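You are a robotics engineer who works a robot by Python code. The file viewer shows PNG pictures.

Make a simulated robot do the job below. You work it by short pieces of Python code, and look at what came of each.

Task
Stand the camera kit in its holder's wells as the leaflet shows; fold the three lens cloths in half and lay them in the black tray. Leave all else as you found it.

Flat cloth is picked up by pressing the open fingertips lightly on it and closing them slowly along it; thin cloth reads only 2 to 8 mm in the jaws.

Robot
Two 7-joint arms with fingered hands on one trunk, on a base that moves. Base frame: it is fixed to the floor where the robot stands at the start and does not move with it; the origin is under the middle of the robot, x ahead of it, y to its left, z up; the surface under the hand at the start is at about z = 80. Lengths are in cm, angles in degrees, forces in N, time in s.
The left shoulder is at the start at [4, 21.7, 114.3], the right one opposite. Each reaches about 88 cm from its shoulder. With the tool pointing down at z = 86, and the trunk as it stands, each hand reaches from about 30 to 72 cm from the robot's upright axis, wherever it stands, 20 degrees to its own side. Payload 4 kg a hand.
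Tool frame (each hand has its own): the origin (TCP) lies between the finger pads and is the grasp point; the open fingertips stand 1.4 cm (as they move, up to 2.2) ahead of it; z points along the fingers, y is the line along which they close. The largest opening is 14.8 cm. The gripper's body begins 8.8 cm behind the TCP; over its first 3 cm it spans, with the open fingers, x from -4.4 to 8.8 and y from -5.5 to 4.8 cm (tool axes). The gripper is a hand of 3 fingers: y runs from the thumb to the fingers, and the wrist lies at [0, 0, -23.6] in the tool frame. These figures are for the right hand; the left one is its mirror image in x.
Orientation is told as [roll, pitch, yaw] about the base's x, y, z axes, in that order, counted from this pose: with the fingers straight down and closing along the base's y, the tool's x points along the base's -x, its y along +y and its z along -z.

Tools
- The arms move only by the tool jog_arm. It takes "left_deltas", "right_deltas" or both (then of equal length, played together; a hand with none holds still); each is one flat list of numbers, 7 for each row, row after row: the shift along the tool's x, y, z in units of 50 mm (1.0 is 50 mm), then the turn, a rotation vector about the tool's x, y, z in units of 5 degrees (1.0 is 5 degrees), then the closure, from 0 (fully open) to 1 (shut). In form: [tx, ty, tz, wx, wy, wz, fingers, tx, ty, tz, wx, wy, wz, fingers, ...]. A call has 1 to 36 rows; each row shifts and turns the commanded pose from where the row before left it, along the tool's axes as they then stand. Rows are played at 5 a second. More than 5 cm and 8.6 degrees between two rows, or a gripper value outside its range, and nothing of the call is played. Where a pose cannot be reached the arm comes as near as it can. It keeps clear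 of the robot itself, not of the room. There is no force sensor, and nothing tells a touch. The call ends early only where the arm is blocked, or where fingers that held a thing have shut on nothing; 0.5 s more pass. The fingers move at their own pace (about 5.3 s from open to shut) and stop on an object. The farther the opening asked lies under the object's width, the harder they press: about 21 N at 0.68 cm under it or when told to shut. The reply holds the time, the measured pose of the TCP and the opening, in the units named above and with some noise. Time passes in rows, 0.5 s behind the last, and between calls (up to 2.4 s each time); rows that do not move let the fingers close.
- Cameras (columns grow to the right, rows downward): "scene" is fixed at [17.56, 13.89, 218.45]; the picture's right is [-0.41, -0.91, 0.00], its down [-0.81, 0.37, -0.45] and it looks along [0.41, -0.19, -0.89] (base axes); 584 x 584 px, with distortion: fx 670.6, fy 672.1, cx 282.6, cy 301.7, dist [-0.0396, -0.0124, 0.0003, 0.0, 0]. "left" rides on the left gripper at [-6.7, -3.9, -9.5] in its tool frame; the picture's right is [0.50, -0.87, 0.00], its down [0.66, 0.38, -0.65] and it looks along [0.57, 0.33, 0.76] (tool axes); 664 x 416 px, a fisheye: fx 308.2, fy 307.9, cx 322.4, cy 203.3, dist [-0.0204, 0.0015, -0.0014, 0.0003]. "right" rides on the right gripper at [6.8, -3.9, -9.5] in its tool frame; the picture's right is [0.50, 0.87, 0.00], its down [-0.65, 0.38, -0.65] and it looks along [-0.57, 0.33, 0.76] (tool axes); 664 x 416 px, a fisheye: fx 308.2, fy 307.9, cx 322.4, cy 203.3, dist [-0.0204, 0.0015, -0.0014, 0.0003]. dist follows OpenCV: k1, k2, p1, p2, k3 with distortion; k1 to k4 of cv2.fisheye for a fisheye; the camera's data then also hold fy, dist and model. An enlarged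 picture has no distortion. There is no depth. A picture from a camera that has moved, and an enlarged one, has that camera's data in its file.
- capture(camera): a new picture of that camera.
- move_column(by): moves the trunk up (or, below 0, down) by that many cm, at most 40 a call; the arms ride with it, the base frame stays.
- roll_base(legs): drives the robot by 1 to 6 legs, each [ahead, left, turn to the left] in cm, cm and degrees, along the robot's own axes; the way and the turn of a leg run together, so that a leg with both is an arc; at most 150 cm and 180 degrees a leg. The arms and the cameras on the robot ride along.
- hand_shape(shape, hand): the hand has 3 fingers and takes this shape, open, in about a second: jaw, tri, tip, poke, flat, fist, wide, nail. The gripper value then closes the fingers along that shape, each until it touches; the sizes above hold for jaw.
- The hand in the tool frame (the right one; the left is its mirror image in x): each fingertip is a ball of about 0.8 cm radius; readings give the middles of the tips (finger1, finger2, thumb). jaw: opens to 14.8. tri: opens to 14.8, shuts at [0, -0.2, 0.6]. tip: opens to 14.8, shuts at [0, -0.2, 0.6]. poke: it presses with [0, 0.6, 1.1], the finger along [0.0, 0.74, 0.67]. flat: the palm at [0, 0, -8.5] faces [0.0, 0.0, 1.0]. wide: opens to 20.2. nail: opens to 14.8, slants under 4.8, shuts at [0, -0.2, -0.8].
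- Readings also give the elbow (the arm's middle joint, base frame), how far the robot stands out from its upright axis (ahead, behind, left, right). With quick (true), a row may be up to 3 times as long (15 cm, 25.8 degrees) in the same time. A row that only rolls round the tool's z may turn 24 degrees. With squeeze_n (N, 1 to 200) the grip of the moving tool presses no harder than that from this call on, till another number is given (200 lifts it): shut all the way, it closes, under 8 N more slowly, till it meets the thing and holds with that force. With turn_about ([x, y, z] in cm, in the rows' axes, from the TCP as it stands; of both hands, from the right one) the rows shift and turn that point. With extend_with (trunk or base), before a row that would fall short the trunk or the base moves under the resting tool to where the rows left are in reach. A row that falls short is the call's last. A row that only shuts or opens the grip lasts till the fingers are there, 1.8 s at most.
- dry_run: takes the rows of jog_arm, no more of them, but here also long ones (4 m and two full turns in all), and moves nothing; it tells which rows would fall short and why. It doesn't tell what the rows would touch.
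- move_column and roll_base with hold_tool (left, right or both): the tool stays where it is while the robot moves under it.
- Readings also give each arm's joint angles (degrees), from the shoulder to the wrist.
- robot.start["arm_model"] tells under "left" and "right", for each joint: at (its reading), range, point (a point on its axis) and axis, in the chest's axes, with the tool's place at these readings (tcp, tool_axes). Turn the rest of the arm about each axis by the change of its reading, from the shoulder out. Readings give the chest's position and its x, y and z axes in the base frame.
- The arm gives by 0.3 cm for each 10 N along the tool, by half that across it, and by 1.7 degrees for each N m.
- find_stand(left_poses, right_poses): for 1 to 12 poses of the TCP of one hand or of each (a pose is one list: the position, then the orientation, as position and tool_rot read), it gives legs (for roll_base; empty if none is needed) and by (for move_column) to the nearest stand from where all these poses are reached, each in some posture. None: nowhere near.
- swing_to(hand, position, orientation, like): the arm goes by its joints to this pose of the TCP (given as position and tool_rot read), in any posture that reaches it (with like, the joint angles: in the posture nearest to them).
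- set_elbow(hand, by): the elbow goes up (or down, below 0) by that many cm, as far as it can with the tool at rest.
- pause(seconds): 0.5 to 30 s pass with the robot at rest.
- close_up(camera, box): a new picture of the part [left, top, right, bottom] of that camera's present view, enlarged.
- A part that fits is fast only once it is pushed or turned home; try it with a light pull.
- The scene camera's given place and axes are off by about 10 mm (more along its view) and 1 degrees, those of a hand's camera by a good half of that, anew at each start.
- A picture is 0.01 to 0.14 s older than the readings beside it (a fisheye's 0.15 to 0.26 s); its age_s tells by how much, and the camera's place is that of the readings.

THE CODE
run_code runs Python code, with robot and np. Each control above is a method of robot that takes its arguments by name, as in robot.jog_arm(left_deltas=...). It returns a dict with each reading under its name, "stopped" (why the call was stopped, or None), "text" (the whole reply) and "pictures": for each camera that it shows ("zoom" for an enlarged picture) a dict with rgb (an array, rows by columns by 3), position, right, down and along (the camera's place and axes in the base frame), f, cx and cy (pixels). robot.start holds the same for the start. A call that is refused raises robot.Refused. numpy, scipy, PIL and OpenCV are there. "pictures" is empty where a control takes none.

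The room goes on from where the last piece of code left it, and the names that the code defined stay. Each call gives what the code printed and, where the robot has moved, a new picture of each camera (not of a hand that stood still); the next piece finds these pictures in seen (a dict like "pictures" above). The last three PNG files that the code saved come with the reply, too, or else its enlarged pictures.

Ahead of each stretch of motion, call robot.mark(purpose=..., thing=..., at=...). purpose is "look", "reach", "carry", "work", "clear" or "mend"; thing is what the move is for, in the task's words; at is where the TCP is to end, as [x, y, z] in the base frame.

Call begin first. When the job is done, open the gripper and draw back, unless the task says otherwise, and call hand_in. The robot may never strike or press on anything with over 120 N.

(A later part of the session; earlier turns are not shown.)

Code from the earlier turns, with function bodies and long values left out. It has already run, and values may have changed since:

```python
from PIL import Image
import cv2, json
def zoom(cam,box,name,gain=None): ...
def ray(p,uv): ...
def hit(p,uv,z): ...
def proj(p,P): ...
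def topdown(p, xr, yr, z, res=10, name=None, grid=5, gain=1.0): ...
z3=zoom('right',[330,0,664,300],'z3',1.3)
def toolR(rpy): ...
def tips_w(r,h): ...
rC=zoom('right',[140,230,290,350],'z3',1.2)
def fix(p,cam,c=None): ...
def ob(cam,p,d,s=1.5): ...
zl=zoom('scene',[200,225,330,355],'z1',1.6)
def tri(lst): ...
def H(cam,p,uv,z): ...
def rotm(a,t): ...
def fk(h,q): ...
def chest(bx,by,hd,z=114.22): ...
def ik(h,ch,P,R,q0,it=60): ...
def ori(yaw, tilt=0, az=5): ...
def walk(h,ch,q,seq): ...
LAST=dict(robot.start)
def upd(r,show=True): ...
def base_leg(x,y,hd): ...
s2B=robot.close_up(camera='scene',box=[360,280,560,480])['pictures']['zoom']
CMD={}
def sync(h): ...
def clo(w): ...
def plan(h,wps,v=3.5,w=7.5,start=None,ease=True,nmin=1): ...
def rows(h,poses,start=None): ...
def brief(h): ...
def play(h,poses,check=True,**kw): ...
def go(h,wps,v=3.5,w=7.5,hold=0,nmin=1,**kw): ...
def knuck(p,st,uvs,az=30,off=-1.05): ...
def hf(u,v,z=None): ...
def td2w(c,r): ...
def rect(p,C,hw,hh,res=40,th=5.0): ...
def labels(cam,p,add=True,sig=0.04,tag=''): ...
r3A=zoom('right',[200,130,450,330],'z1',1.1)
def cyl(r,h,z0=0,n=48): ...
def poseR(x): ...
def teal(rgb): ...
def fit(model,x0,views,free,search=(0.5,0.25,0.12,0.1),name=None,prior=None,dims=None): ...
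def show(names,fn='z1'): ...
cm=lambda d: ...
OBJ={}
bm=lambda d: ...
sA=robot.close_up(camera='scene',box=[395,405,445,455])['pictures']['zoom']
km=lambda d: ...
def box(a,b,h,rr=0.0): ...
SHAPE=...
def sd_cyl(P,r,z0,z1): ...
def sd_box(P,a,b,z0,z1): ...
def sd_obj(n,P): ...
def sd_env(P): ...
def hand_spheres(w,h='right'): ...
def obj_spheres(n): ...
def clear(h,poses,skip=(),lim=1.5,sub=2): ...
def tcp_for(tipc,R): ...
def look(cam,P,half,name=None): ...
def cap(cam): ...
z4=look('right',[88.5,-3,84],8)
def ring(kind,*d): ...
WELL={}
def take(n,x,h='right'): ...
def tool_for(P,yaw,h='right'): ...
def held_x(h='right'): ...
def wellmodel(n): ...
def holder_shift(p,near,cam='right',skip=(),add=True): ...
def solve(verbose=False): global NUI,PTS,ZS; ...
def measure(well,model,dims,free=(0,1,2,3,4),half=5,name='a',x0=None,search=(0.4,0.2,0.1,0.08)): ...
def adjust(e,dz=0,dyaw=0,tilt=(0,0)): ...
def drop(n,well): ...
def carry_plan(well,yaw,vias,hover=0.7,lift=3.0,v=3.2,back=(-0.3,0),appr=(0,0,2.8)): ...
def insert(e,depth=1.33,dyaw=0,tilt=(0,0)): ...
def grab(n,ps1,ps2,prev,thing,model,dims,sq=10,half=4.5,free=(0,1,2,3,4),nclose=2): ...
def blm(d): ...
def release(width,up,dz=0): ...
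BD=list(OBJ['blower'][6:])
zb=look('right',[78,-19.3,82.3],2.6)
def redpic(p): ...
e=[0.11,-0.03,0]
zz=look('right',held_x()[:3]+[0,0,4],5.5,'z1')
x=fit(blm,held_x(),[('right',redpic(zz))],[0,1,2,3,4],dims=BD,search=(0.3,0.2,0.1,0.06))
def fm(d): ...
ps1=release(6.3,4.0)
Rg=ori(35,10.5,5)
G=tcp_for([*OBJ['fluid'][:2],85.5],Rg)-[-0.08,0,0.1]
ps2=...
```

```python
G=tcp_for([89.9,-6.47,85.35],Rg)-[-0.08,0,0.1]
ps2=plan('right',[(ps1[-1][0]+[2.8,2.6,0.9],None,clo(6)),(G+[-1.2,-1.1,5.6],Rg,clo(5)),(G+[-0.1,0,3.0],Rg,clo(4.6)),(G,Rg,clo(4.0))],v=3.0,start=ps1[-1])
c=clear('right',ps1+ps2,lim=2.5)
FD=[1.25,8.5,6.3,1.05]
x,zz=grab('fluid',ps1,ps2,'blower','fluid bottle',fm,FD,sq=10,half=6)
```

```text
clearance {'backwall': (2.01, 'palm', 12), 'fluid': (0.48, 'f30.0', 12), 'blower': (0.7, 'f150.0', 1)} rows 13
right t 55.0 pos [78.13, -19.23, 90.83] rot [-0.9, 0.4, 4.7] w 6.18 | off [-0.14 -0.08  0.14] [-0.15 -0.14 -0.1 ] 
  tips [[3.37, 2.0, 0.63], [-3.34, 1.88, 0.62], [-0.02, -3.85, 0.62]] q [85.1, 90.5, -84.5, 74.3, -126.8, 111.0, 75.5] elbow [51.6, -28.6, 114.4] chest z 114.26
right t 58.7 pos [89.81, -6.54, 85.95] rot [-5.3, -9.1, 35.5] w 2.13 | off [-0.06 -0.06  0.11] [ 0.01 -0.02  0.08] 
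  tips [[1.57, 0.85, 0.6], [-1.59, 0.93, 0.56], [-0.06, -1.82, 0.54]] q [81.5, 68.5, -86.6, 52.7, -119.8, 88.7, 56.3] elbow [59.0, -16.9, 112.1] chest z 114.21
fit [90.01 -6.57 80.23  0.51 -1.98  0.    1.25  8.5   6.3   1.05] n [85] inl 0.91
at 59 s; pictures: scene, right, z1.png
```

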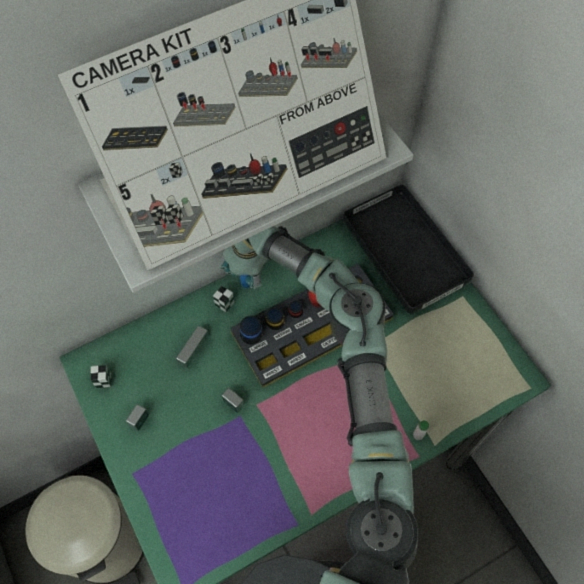

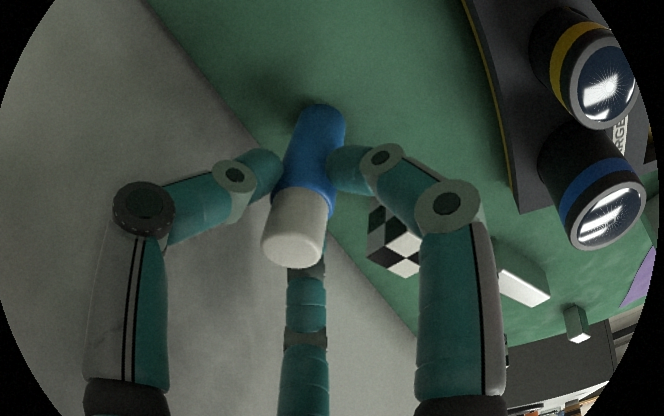

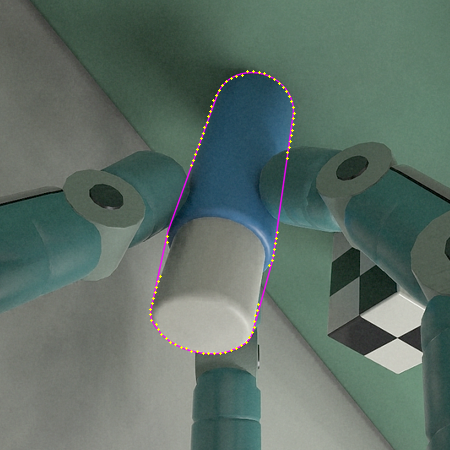

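```python
def sd_obj(n,P):
    x=OBJ[n]; L=(P-x[:3])@poseR(x); s=SHAPE[n]
    if s[0]=='c': return sd_cyl(L,s[1],0,s[2])
    if s[0]=='x': return sd_box(L,s[1],s[2],0,s[3])
    return np.min([sd_cyl(L,1.67,0,6.9),np.linalg.norm(L-np.c_[np.zeros((len(L),2)),np.clip(L[:,2],3.3,5.0)],axis=1)-2.4,sd_cyl(L,0.5,0,10.9)],0)
ps=carry_plan('FLUID',-20,[(88.5,-16,90.5),(84.5,-25.5,90.6)],appr=(0.6,-0.6,1.2),lift=3.2,back=(-0.3,-1.5))
c=clear('right',ps,lim=2.5)
if min(v[0] for v in c.values())>0.5:
    robot.mark(purpose='carry',thing='fluid bottle',at=[78.7,-24.8,86.7])
    r=play('right',ps)
    x,e,zz=measure('FLUID',fm,FD,half=6,search=(0.3,0.15,0.1,0.06))
```

```text
clearance {'backwall': (2.09, 'palm', 0), 'table/load': (0.87, 'load', 0), 'holder/load': (0.65, 'load', 12), 'blower/load': (2.13, 'load', 10), 'blower': (1.91, 'f150.0', 10)} rows 13
right t 62.5 pos [78.83, -24.69, 88.84] rot [-4.3, -7.1, 15.3] w 2.18 | off [-0.07 -0.03  0.18] [ 0.22  0.15 -0.06] 
  tips [[1.57, 0.85, 0.6], [-1.59, 0.93, 0.56], [-0.06, -1.82, 0.54]] q [84.4, 97.5, -89.3, 77.4, -121.8, 94.3, 69.7] elbow [48.4, -31.7, 114.5] chest z 114.21
lL(0.03,-0.07)  lM(0.04,-0.05)  lB(0.03,-0.01)  lF(0.03,-0.02)  lW1(0.04,-0.06)  lW2(0.03,-0.04)  lD(0.04,-0.03)  SWABS(0.03,-0.00)  DEPTH(0.05,-0.06)
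holder shift [ 0.04 -0.01 -0.03] n 9
fit [ 78.85 -24.73  83.22   0.88  -1.13 -20.06   1.25   8.5    6.3    1.05] n [81] inl 0.94
expected [ 78.78 -24.74  83.12   0.22   0.15 -20.06]
bottom - well [0.07 0.02 0.89] tilt [ 0.88 -1.13] yaw -20.062738205978118
at 63 s; pictures: scene, right, z1.png
```

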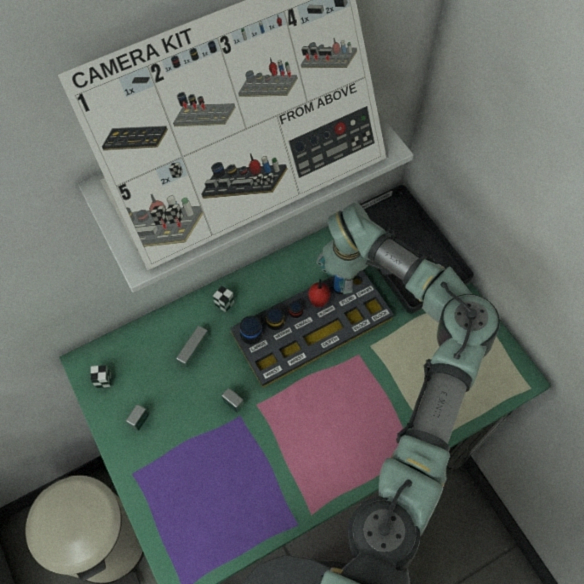

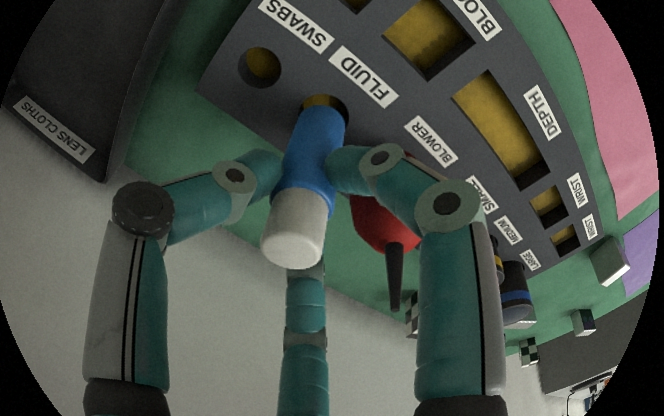

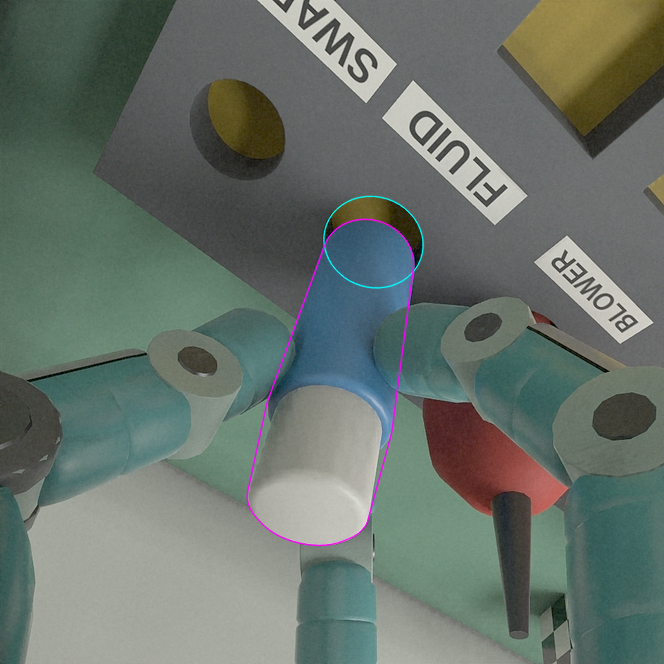

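```python
r=play('right',insert([0.08,0.03,0.85],depth=1.35,tilt=(0.5,-0.8)))
zz=look('right',held_x()[:3]+[0,0,3],5,'z1'); print(held_x())
sS=look('scene',[42.5,-25,83.5],5.5)
OBJ['swab']=fit(fm,[42.55,-25.05,80.12,0,0,0],[('scene',s2B),('scene',sA),('right',z3)],[0,1,6,7,9],dims=[1.05,7.1,5.8,0.9],name='a',search=(0.3,0.15,0.08)); show('a','z2')
```

```text
right t 64.2 pos [78.6, -24.59, 87.62] rot [-5.2, -6.8, 15.3] w 2.53 | off [-0.3   0.05  1.16] [-0.22 -0.59 -0.17] 
  tips [[1.64, 0.79, 0.37], [-1.54, 0.86, 0.39], [-0.04, -1.85, 0.44]] q [83.0, 96.6, -91.0, 76.9, -120.5, 91.2, 71.7] elbow [48.8, -31.3, 114.4] chest z 114.23
[ 78.61 -24.72  82.    -0.06  -1.07 -20.16]
fit [ 42.58 -25.02  80.12   0.     0.     0.     1.09   7.4    5.8    0.83] n [116, 105, 120] inl 0.75
at 64 s; pictures: scene, right, z1.png, z2.png
```

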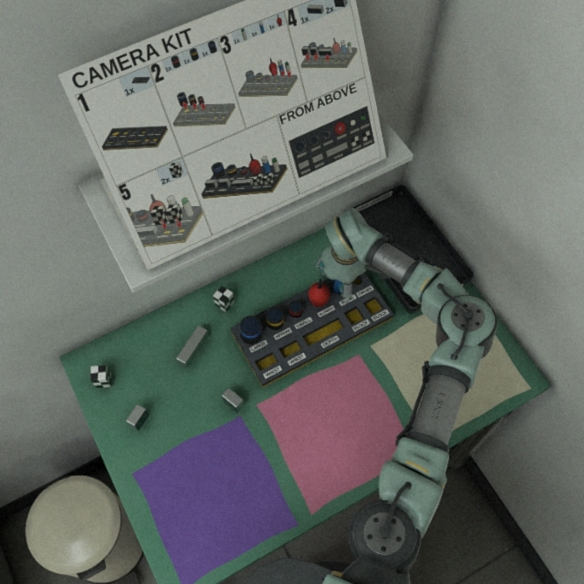

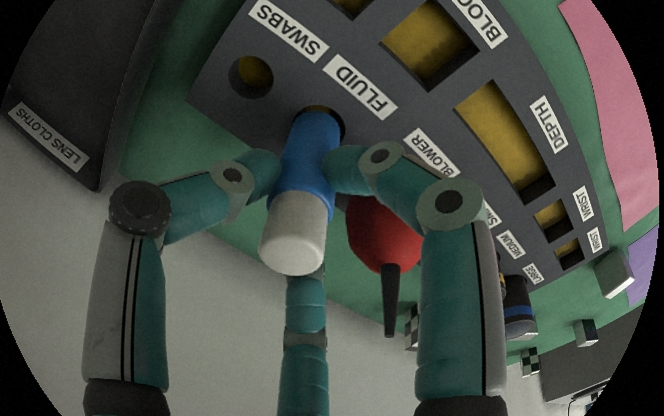

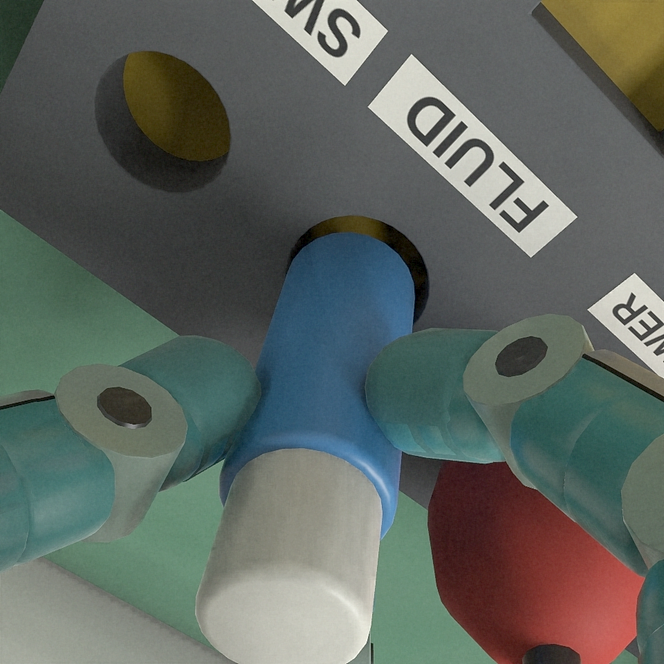

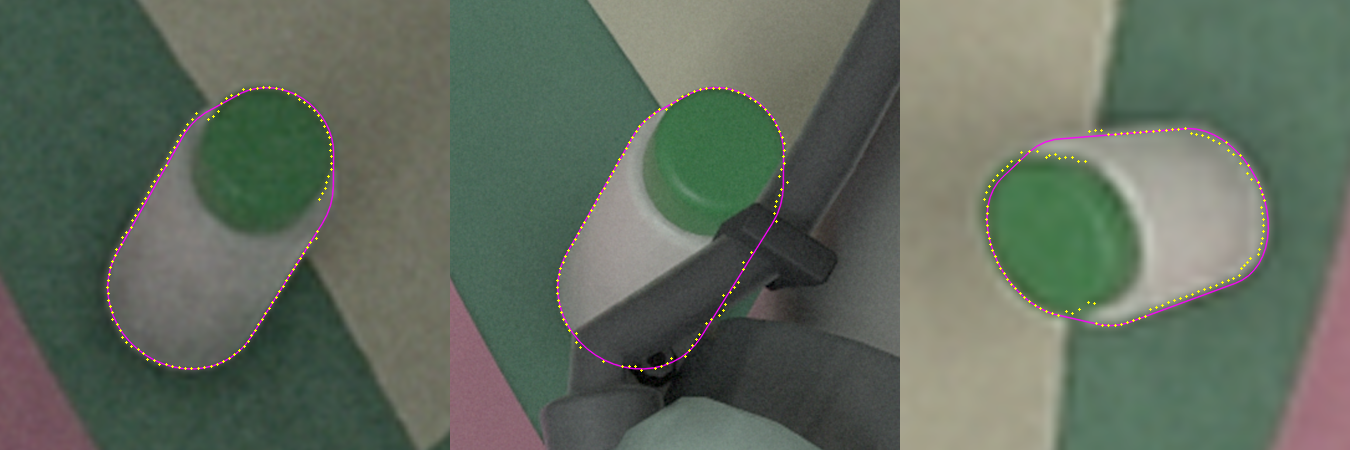

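```python
p=cap('right'); d=holder_shift(p,WELL['FLUID'][:3],skip=['FLUID'],add=False)
zb=look('right',WELL['FLUID'][:3],2.2)
def rimview(well,zb,d,name='z1',hw=2.2):
    q=fix(zb,'right'); im,w=rect(q,WELL[well][:3]+d,hw,hw,res=140 if hw<3 else 70,th=0); res=140 if hw<3 else 70
    im=(255*(im/255.)**0.55).astype(np.uint8); c=im.shape[0]//2
    m=wellmodel(well)@poseR(WELL[well]).T
    cv2.polylines(im,[np.int32(np.c_[c-m[:,1]*res,c-m[:,0]*res])],True,(0,255,255),1)
    cv2.drawMarker(im,(c,c),(255,0,255),0,20); Image.fromarray(im).save(name+'.png'); return im
rimview('FLUID',zb,d)
def fmr(d):
    return np.vstack([cyl(d[0]-d[4],0)[:48],cyl(d[0]-0.3*d[4],0,0.3*d[4])[:48],cyl(d[0],d[2]-2*d[4],d[4]),cyl(d[3],0,d[1]-0.15)[:48],cyl(d[3]-0.15,0,d[1])[:48]])
zz=look('right',held_x()[:3]+[0,0,4.5],6.5)
x0=held_x(); x0[2]=82.3
for rr in (0.01,0.1,0.2):
    x=fit(fmr,x0,[('right',zz),('right',zb)],[0,1,2,3,4],dims=[1.25,8.5,6.3,1.05,rr],search=(0.2,0.1,0.06),name='a'); print(x[:3]-WELL['FLUID'][:3]-d)
show('a','z2')
```

```text
lL(-0.02,-0.21)  lM(-0.02,-0.17)  lF(-0.03,-0.04)  lW1(0.03,-0.19)  lW2(0.01,-0.12)  lD(0.01,-0.08)  SWABS(-0.06,0.00)  DEPTH(0.01,-0.11)
holder shift [-0.  -0.  -0.1] n 8
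fit [ 78.64 -24.93  82.27  -1.85  -1.25 -20.16   1.25   8.5    6.3    1.05   0.01] n [79, 36] inl 0.87
[-0.1  -0.19  0.02]
fit [ 78.6  -24.95  82.26  -2.14  -0.81 -20.16   1.25   8.5    6.3    1.05   0.1 ] n [83, 36] inl 0.85
[-0.13 -0.21  0.  ]
fit [ 78.81 -24.81  82.42   0.16  -4.13 -20.16   1.25   8.5    6.3    1.05   0.2 ] n [78, 35] inl 0.91
[ 0.08 -0.07  0.17]
at 64 s; pictures: z1.png, z2.png
```

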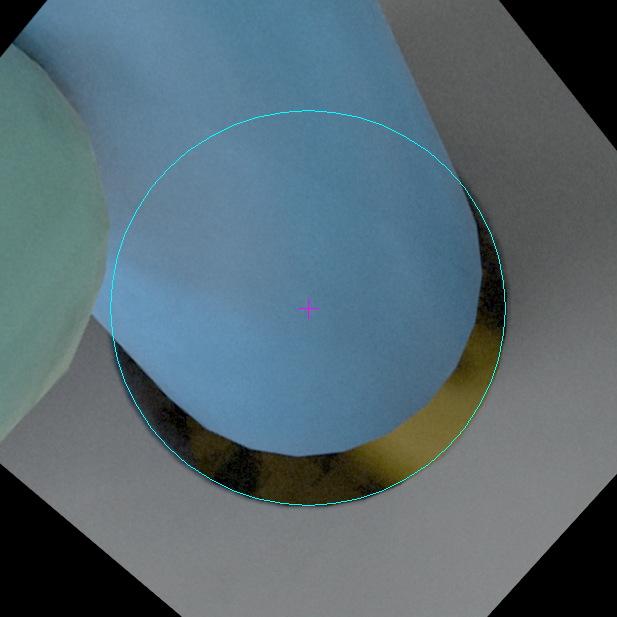

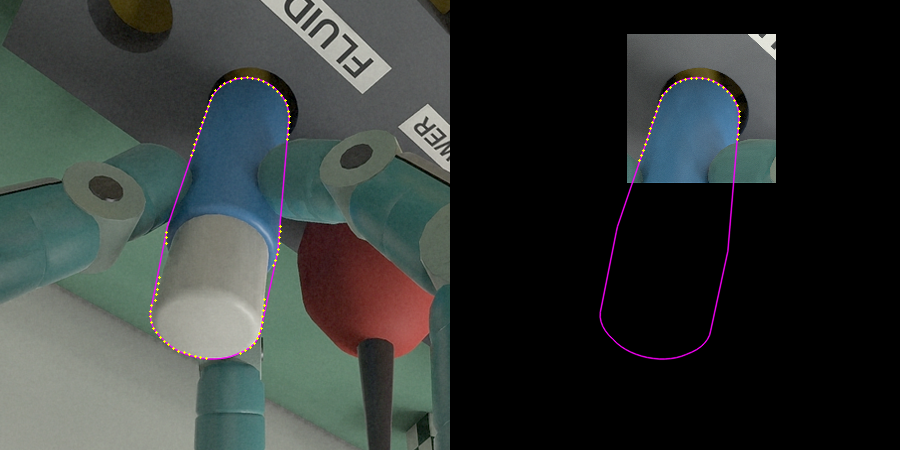

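```python
robot.mark(purpose='mend',thing='fluid bottle',at=[78.6,-24.7,87.8])
P0,Rr,c=CMD['right']
ps=[(P0+[-0.02,0,0.8],Rr,c),(P0+[-0.17,-0.03,1.25],Rr,c)]; ps+=[ps[-1]]*2
r=play('right',ps)
p=cap('right'); d=holder_shift(p,WELL['FLUID'][:3],skip=['FLUID'],add=False)
zb=look('right',WELL['FLUID'][:3],2.2); rimview('FLUID',zb,d)
zz=look('right',held_x()[:3]+[0,0,4.5],6.5)
x=fit(fmr,held_x()+[0,0,0.1,0,0,0],[('right',zz)],[0,1,2,3,4],dims=[1.27,8.5,6.3,1.05,0.15],search=(0.2,0.1,0.06),name='a'); print(x[:3]-WELL['FLUID'][:3]-d); show('a','z2')
```

```text
right t 65.9 pos [78.6, -24.74, 87.85] rot [-4.8, -6.2, 15.3] w 2.43 | off [-0.13 -0.07  0.14] [ 0.    0.09 -0.12] 
  tips [[1.71, 0.92, 0.5], [-1.6, 0.87, 0.44], [-0.04, -1.85, 0.44]] q [82.9, 97.1, -89.9, 77.3, -121.1, 93.0, 70.8] elbow [48.6, -31.5, 114.5] chest z 114.21
lL(-0.05,-0.05)  lM(-0.05,-0.07)  lB(-0.07,-0.14)  lF(-0.05,-0.06)  lW1(-0.06,-0.05)  lW2(-0.06,-0.04)  lD(-0.05,-0.05)  SWABS(-0.06,-0.03)  DEPTH(-0.04,-0.08)
holder shift [-0.05 -0.05 -0.02] n 9
fit [ 78.58 -24.84  82.    -3.84   3.62 -20.12   1.27   8.5    6.3    1.05   0.15] n [76] inl 0.76
[-0.11 -0.06 -0.33]
at 66 s; pictures: scene, z1.png, z2.png
```

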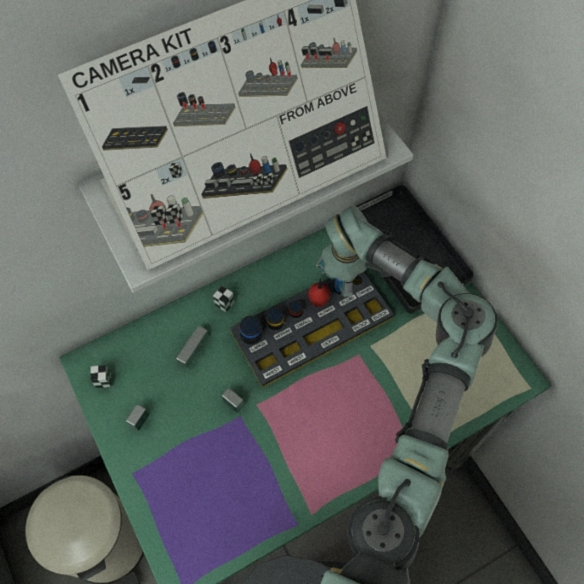

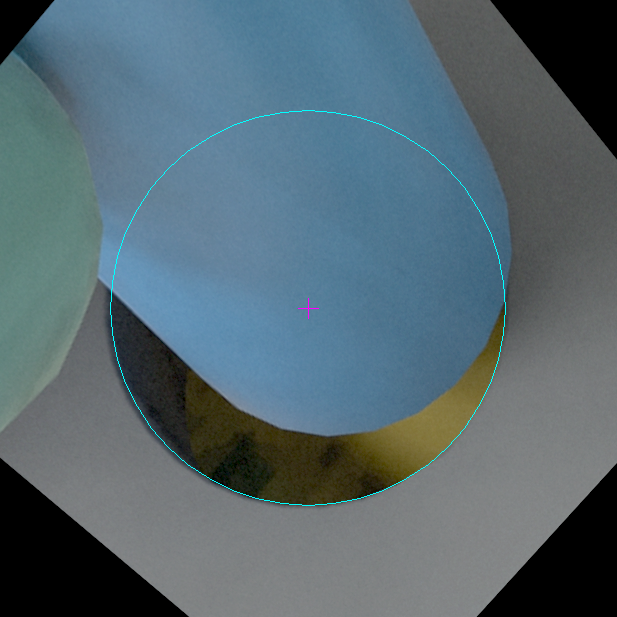

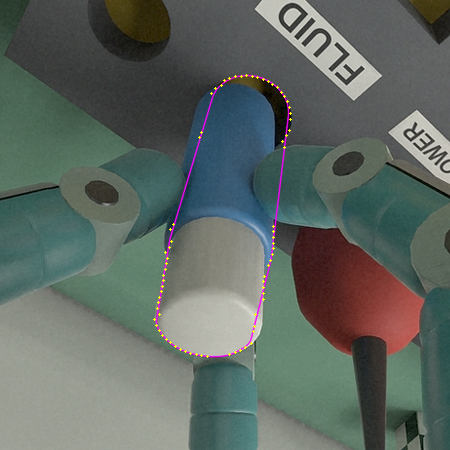

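```python
x0=np.r_[WELL['FLUID'][:3]+d+[0.3,-0.22,0.2],-1,-5,-20]
x=fit(fmr,x0,[('right',zz),('right',zb)],[0,1,2,3,4],dims=[1.27,8.5,6.3,1.05,0.15],search=(0.2,0.1,0.06),name='a'); print(x[:3]-WELL['FLUID'][:3]-d)
zs_=look('scene',x[:3]+[0,0,2],4)
x2=fit(fmr,x[:6],[('right',zz),('right',zb),('scene',zs_)],[0,1,2,3,4],dims=[1.27,8.5,6.3,1.05,0.15],search=(0.1,0.06),name='b'); print(x2[:3]-WELL['FLUID'][:3]-d)
show('ab','z2')
def tipcheck(x):
    tw=tips_w(LAST,'right'); L=(tw-x[:3])@poseR(x); print('tips in object frame',L,'radii',np.hypot(L[:,0],L[:,1]))
tipcheck(x)
```

```text
fit [ 78.97 -25.04  82.49  -1.96  -4.82 -20.     1.27   8.5    6.3    1.05   0.15] n [79, 36] inl 0.91
[ 0.28 -0.26  0.16]
fit [ 78.97 -25.04  82.49  -1.97  -4.82 -20.     1.27   8.5    6.3    1.05   0.15] n [82, 35, 35] inl 0.88
[ 0.28 -0.26  0.15]
tips in object frame [[-1.87 -0.09  4.79]
 [ 0.87  1.77  4.97]
 [ 1.15 -1.35  4.99]] radii [1.87 1.97 1.77]
at 66 s; pictures: z2.png
```

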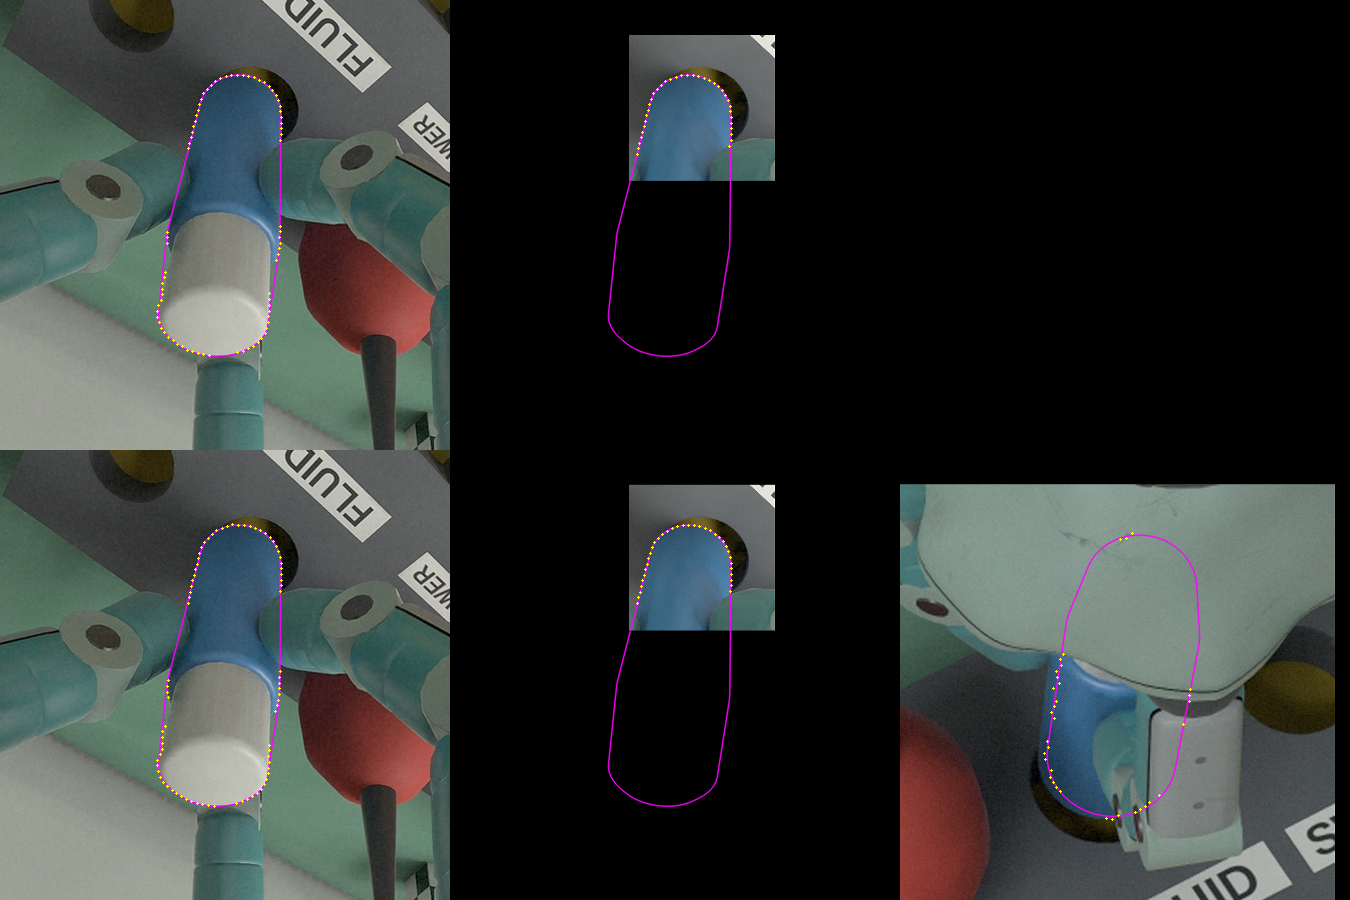

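```python
take('fluid',x)
t=adjust([0.29,-0.25],0.0,0,(-2.0,-4.6)); r=play('right',[t]*3)
FD=[1.27,8.5,6.3,1.05,0.15]
def recheck(well,model,dims,hh,half,search=(0.1,0.08,0.05),free=(0,1,2,3,4),hw=2.2):
    p=cap('right'); d=holder_shift(p,WELL[well][:3],skip=[well],add=False)
    zb=look('right',WELL[well][:3],hw); rimview(well,zb,d,hw=hw)
    zz=look('right',held_x()[:3]+[0,0,hh],half); print('expected',held_x()[:3]-WELL[well][:3]-d)
    x=fit(model,held_x(),[('right',zz),('right',zb)],list(free),dims=dims,search=search,name='a'); e=x[:3]-WELL[well][:3]-d; print('e',e); show('a','z2')
    return x,e
x,e=recheck('FLUID',fmr,FD,4.5,6.5)
```

```text
right t 66.9 pos [78.73, -24.65, 87.88] rot [-1.7, -2.4, 15.1] w 2.43 | off [-0.14 -0.04  0.15] [-0.02 -0.03 -0.09] 
  tips [[1.71, 0.92, 0.5], [-1.6, 0.87, 0.44], [-0.04, -1.85, 0.44]] q [82.3, 94.1, -88.6, 70.0, -119.2, 98.2, 63.5] elbow [50.0, -30.2, 114.3] chest z 114.22
lL(0.00,-0.07)  lB(-0.02,-0.13)  lF(0.00,-0.03)  lW1(0.01,-0.07)  lW2(0.01,-0.04)  lD(0.02,-0.01)  SWABS(0.01,0.00)
holder shift [ 0.01 -0.01 -0.04] n 7
expected [-0.07 -0.02  0.18]
fit [ 78.68 -24.78  82.44  -0.5    0.06 -19.97   1.27   8.5    6.3    1.05   0.15] n [79, 36] inl 0.91
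e [-0.07 -0.03  0.12]
at 67 s; pictures: scene, right, z1.png, z2.png
```

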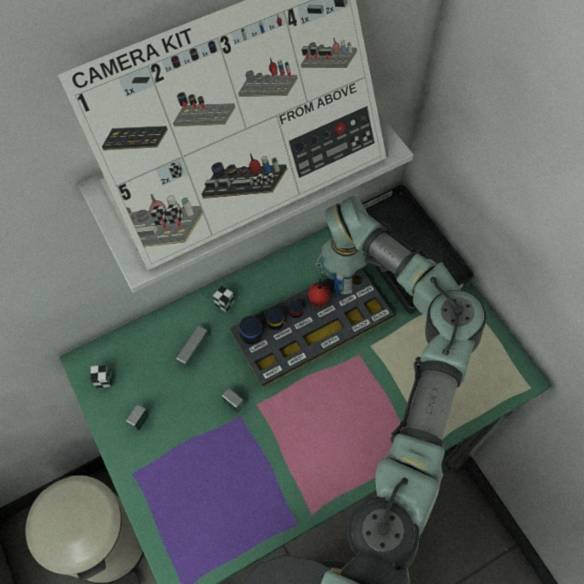

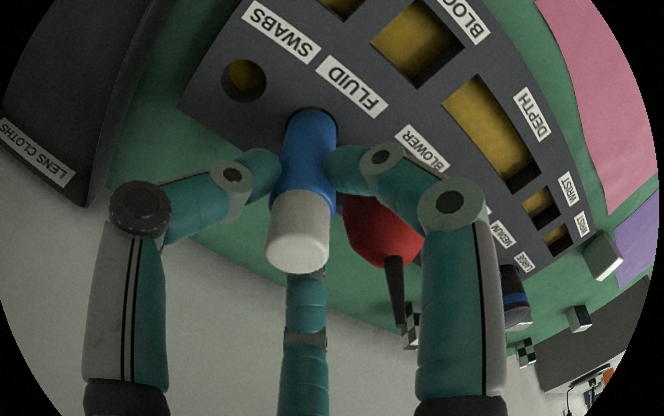

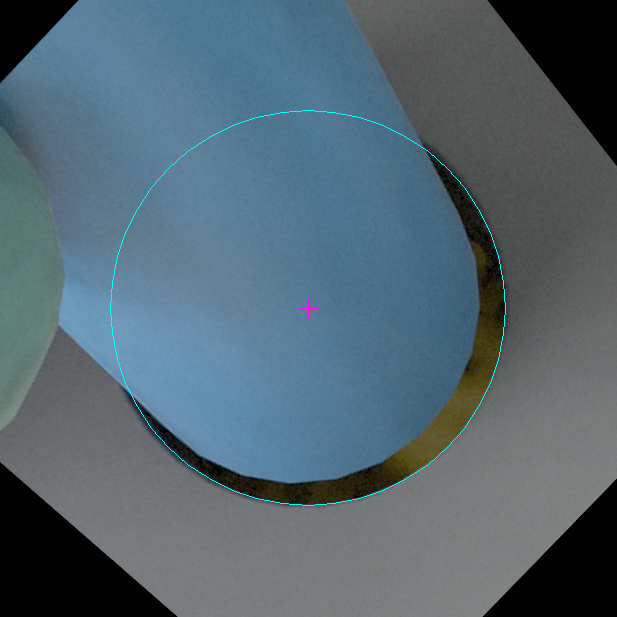

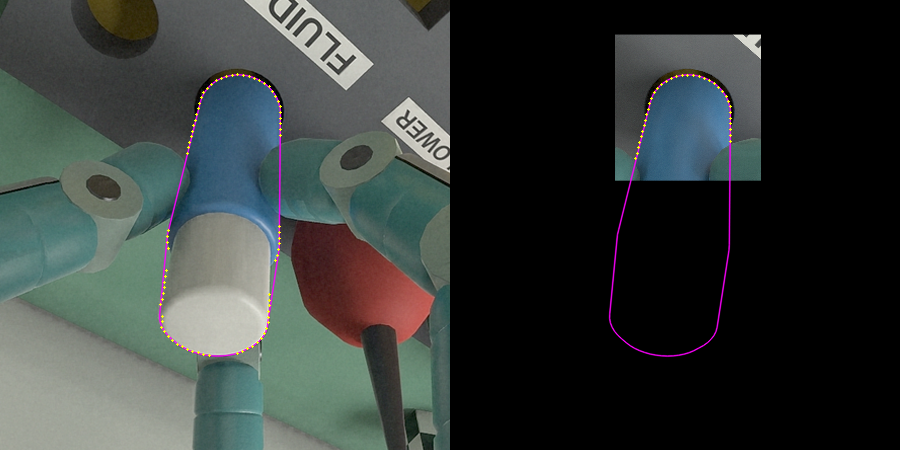

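```python
take('fluid',x)
def seat(e,depth=1.38,first=0.45,dyaw=0,tilt=(0,0)):
    off0=LAST['right_position'][2]-CMD['right'][0][2]
    ps=[adjust(e,-dz,dyaw,tilt) for dz in ([e[2]-0.25] if e[2]>0.4 else [])+[max(e[2]-0.12,0),e[2]+0.15,e[2]+first]]
    play('right',ps)
    lag=LAST['right_position'][2]-CMD['right'][0][2]-off0
    print('lag',lag)
    if lag>0.2: print('CONTACT'); return False
    P0,Rr,c=CMD['right']; k=depth-first
    play('right',[(P0-[0,0,k*0.55],Rr,c),(P0-[0,0,k],Rr,c)]); return True
robot.mark(purpose='carry',thing='fluid bottle',at=[78.8,-24.6,86.3])
ok=seat([-0.05,-0.01,0.14])
zz=look('right',held_x()[:3]+[0,0,3],5,'z1'); print(held_x())
```

```text
right t 67.9 pos [78.82, -24.63, 87.31] rot [-1.8, -2.4, 15.1] w 2.29 | off [-0.1  -0.03  0.17] [-0.11 -0.05 -0.09] 
  tips [[1.65, 0.94, 0.52], [-1.6, 0.87, 0.44], [-0.01, -1.93, 0.58]] q [81.9, 93.8, -89.3, 69.7, -118.2, 96.8, 64.1] elbow [50.2, -30.1, 114.3] chest z 114.21
lag 0.020000000000010232
right t 69.3 pos [78.8, -24.62, 86.43] rot [-1.8, -2.4, 15.0] w 2.29 | off [-0.12 -0.02  0.22] [-0.11 -0.05 -0.19] 
  tips [[1.65, 0.94, 0.52], [-1.6, 0.87, 0.44], [-0.01, -1.93, 0.58]] q [81.0, 93.6, -90.4, 69.5, -116.5, 94.5, 65.0] elbow [50.2, -30.0, 114.2] chest z 114.22
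[ 78.75 -24.76  80.99  -0.6    0.04 -20.08]
at 69 s; pictures: scene, right, z1.png
```

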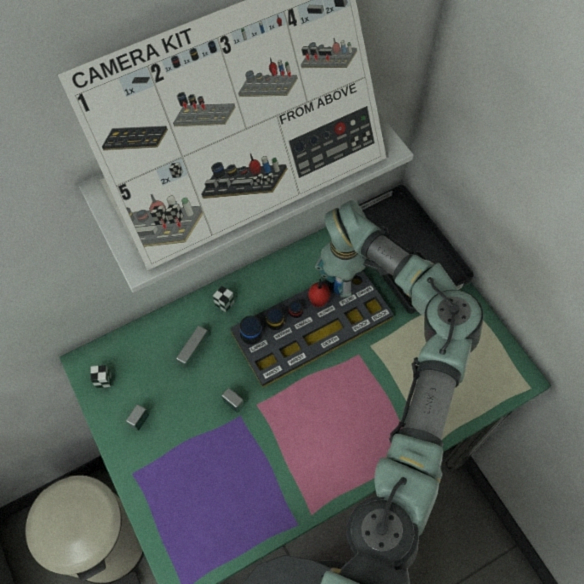

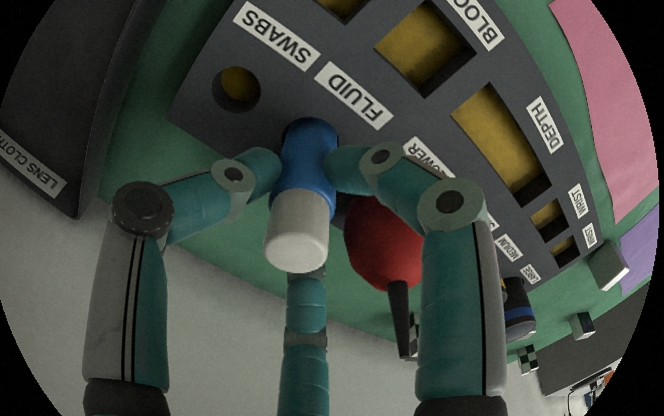

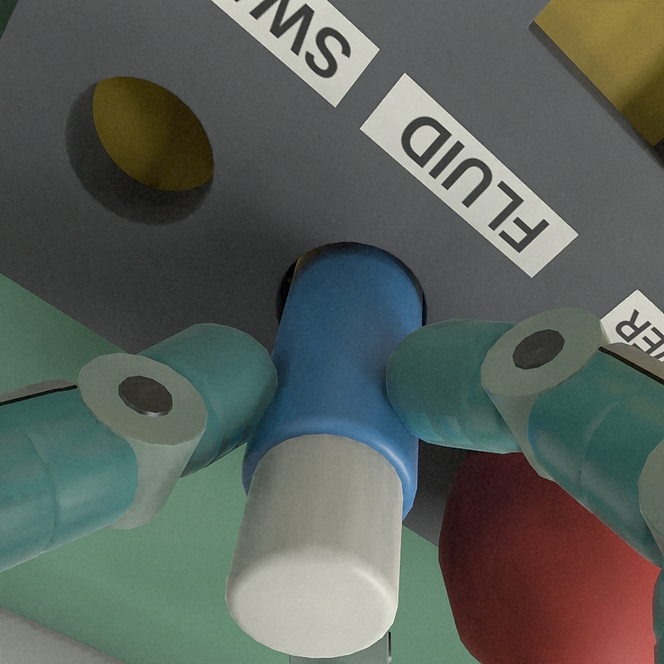

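```python
drop('fluid','FLUID'); SHAPE['swab']=('c',1.08,7.4)
ps1=release(4.0,4.6)
Rg=ori(5,0); G=tcp_for([*OBJ['swab'][:2],85.0],Rg)-[-0.05,0,0.1]
ps2=plan('right',[(ps1[-1][0]+[-1.5,-1.2,1.0],None,None),(G+[18,-1.5,6.5],Rg,clo(4.6)),(G+[1.5,0,5.3],Rg,clo(4.6)),(G+[0,0,3.0],Rg,clo(4.4)),(G,Rg,clo(3.8))],v=3.8,start=ps1[-1])
c=clear('right',ps1+ps2,lim=2.5)
print(robot.dry_run(right_deltas=rows('right',ps1+ps2))['text'])
```

```text
clearance {'holder': (2.27, 'f30.0', 0), 'fluid': (0.47, 'f30.0', 0), 'swab': (0.67, 'f30.0', 16), 'blower': (0.96, 'f150.0', 0)} rows 17
every row is in reach
right fingertips at the last pose, as now bent (base frame): [[40.7, -24.2, 85.1], [44.0, -24.0, 85.1], [42.7, -26.9, 85.0]]
at 69 s; pictures: scene
```

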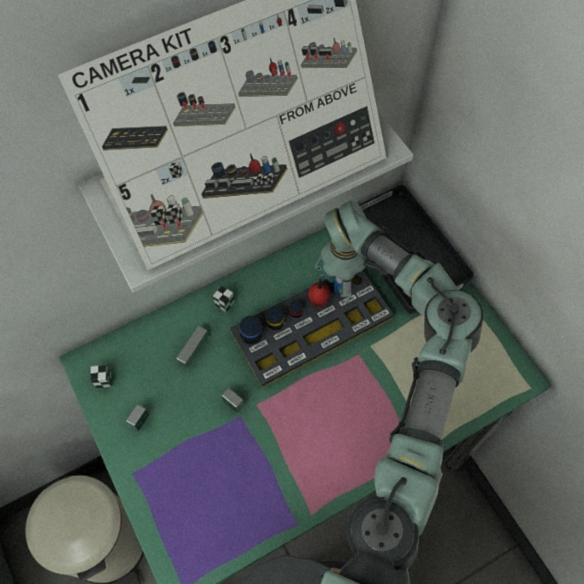

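```python
robot.mark(purpose='clear',thing='fluid bottle',at=[float(v) for v in ps1[-1][0]]); play('right',ps1)
ps2=plan('right',[(ps1[-1][0]+[-1.5,-1.2,1.0],None,None),(G+[18,-1.5,6.5],Rg,clo(4.6)),(G+[2.0,0,5.5],Rg,clo(4.4)),(G+[0,0,4.3],Rg,clo(4.2))],v=3.8)
robot.mark(purpose='reach',thing='swab tube',at=[float(v) for v in G]); play('right',ps2+[ps2[-1]])
zz=look('right',OBJ['swab'][:3]+[0,0,3.7],5.5)
x=fit(fmr,OBJ['swab'][:6],[('right',zz)],[0,1,7,8,9],dims=[1.07,7.4,5.9,0.85,0.15],search=(0.4,0.2,0.1,0.06),name='a'); show('a')
```

```text
right t 71.5 pos [78.84, -24.58, 90.88] rot [-1.7, -2.4, 15.0] w 3.92 | off [-0.08  0.02  0.07] [-0.02 -0.03 -0.19] 
  tips [[2.38, 1.39, 0.56], [-2.39, 1.37, 0.68], [0.02, -2.83, 0.55]] q [82.9, 94.2, -83.1, 70.0, -124.9, 106.1, 59.9] elbow [50.0, -30.2, 114.6] chest z 114.21
right t 75.0 pos [42.5, -24.92, 89.92] rot [-0.3, 0.1, 5.0] w 4.14 | off [-0.13  0.1   0.12] [-0.31  0.07  0.  ] 
  tips [[2.38, 1.39, 0.56], [-2.64, 1.43, 0.57], [0.04, -2.9, 0.62]] q [74.3, 146.7, -93.0, 142.7, -116.7, 86.4, 98.3] elbow [19.7, -39.0, 122.0] chest z 114.26
fit [ 42.44 -25.07  80.12   0.     0.     0.     1.07   7.59   6.38   0.85   0.15] n [119] inl 0.99
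at 75 s; pictures: scene, right, z1.png
```

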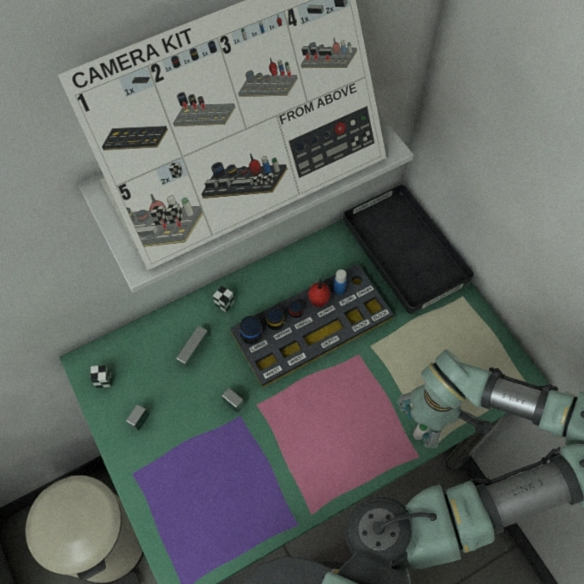

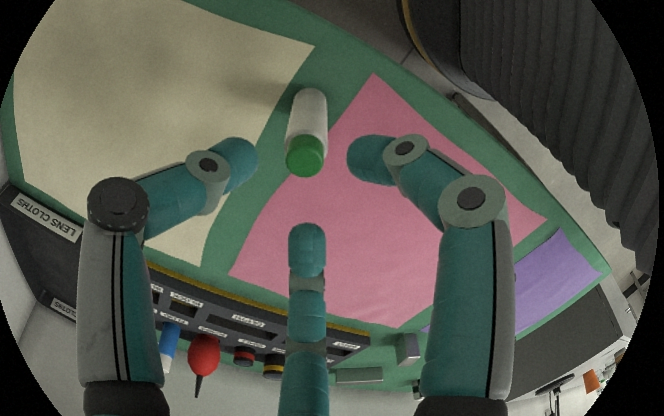

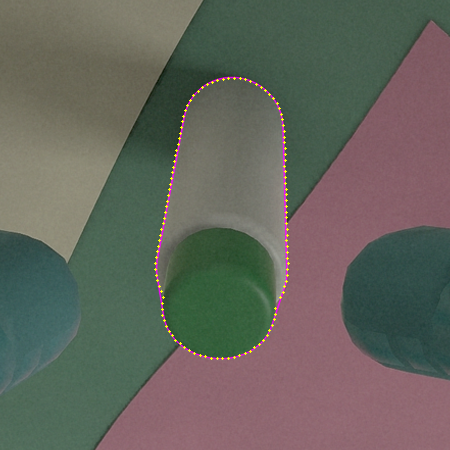

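```python
SD=list(x[6:]); OBJ['swab']=x; SHAPE['swab']=('c',1.08,7.6)
G=tcp_for([42.44,-25.07,85.3],Rg)-[-0.12,0.08,0.12]
ps2=plan('right',[(G,Rg,clo(3.6))],v=2.0)
x,zz=grab('swab',None,ps2,None,'swab tube',fmr,SD,sq=10,half=5.5); tipcheck(x)
```

```text
right t 77.5 pos [42.39, -25.04, 85.96] rot [-0.3, 0.1, 5.0] w 1.47 | off [-0.17  0.11  0.18] [-0.31  0.07  0.  ] 
  tips [[1.54, 0.91, 0.57], [-1.53, 0.92, 0.65], [0.04, -1.53, 0.51]] q [77.5, 144.6, -102.8, 141.8, -123.7, 82.7, 101.6] elbow [20.6, -39.5, 119.8] chest z 114.26
fit [ 42.32 -25.02  80.17  -0.48   0.27   0.     1.07   7.59   6.38   0.85   0.15] n [77] inl 0.94
tips in object frame [[-1.57  0.71  5.22]
 [ 1.49  0.98  5.15]
 [ 0.14 -1.59  5.28]] radii [1.72 1.78 1.6 ]
at 78 s; pictures: scene, right, z1.png
```

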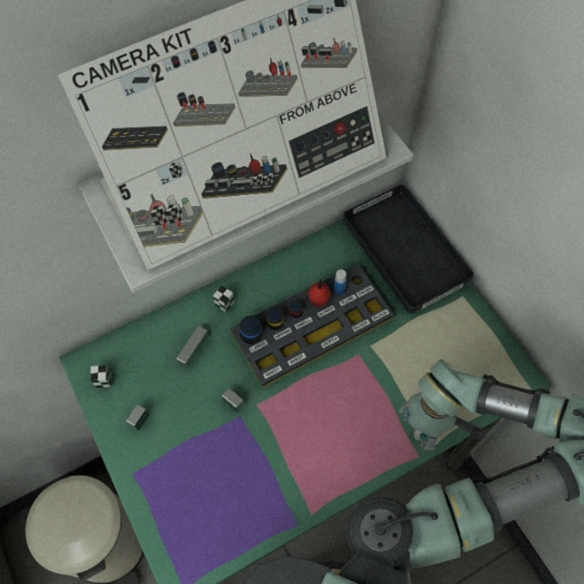

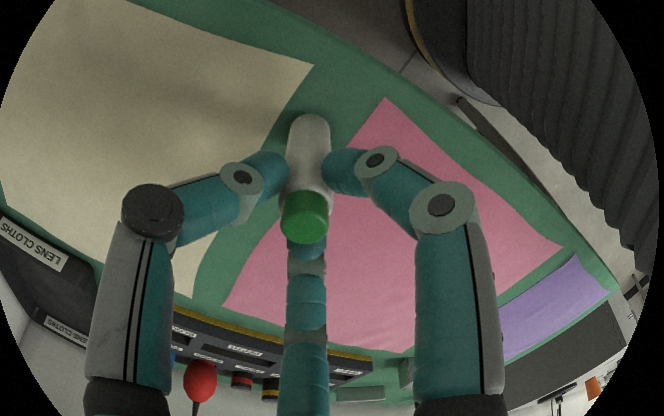

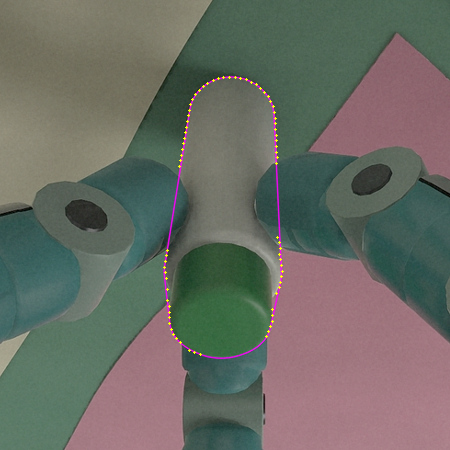

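```python
ps=carry_plan('SWABS',0,[(58,-28,90.3),(73,-31.3,90.3)],hover=0.5,appr=(-0.5,-1.0,1.0),lift=3.0,back=(0.8,-0.1),v=3.6)
c=clear('right',ps,lim=2.5)
if min(v[0] for v in c.values())>0.4:
    robot.mark(purpose='carry',thing='swab tube',at=[79.1,-29.2,86.7])
    r=play('right',ps)
    x,e=recheck('SWABS',fmr,SD,3.8,5.5,search=(0.12,0.08,0.05)); tipcheck(x)
```

```text
clearance {'table/load': (0.97, 'load', 0), 'holder/load': (0.45, 'load', 14), 'fluid/load': (2.19, 'load', 14), 'fluid': (1.62, 'f30.0', 12)} rows 15
right t 80.8 pos [79.19, -29.32, 88.65] rot [0.1, 0.0, 5.0] w 1.58 | off [-0.11 -0.03  0.11] [-0.07  0.2   0.  ] 
  tips [[1.44, 0.71, 0.56], [-1.48, 0.91, 0.65], [0.04, -1.53, 0.51]] q [57.9, 92.4, -65.2, 55.7, -116.4, 101.9, 59.2] elbow [50.9, -29.3, 114.8] chest z 114.23
lL(0.03,-0.26)  lM(0.03,-0.20)  lS(0.02,-0.15)  lB(0.01,-0.08)  lF(0.00,-0.06)  lSw(-0.00,-0.01)  lW1(0.09,-0.26)  lW2(0.08,-0.18)  lD(0.08,-0.11)  DEPTH(0.07,-0.13)  BLOCK1(0.07,-0.05)
holder shift [ 0.04  0.02 -0.14] n 11
expected [-0.04 -0.06  0.64]
fit [ 79.07 -29.27  83.     0.44  -0.23   0.     1.07   7.59   6.38   0.85   0.15] n [75, 41] inl 0.94
e [-0.1  -0.07  0.78]
tips in object frame [[-1.35  0.57  5.09]
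 [ 1.54  1.02  4.99]
 [ 0.24 -1.54  5.15]] radii [1.47 1.85 1.56]
at 81 s; pictures: scene, right, z1.png, z2.png
```

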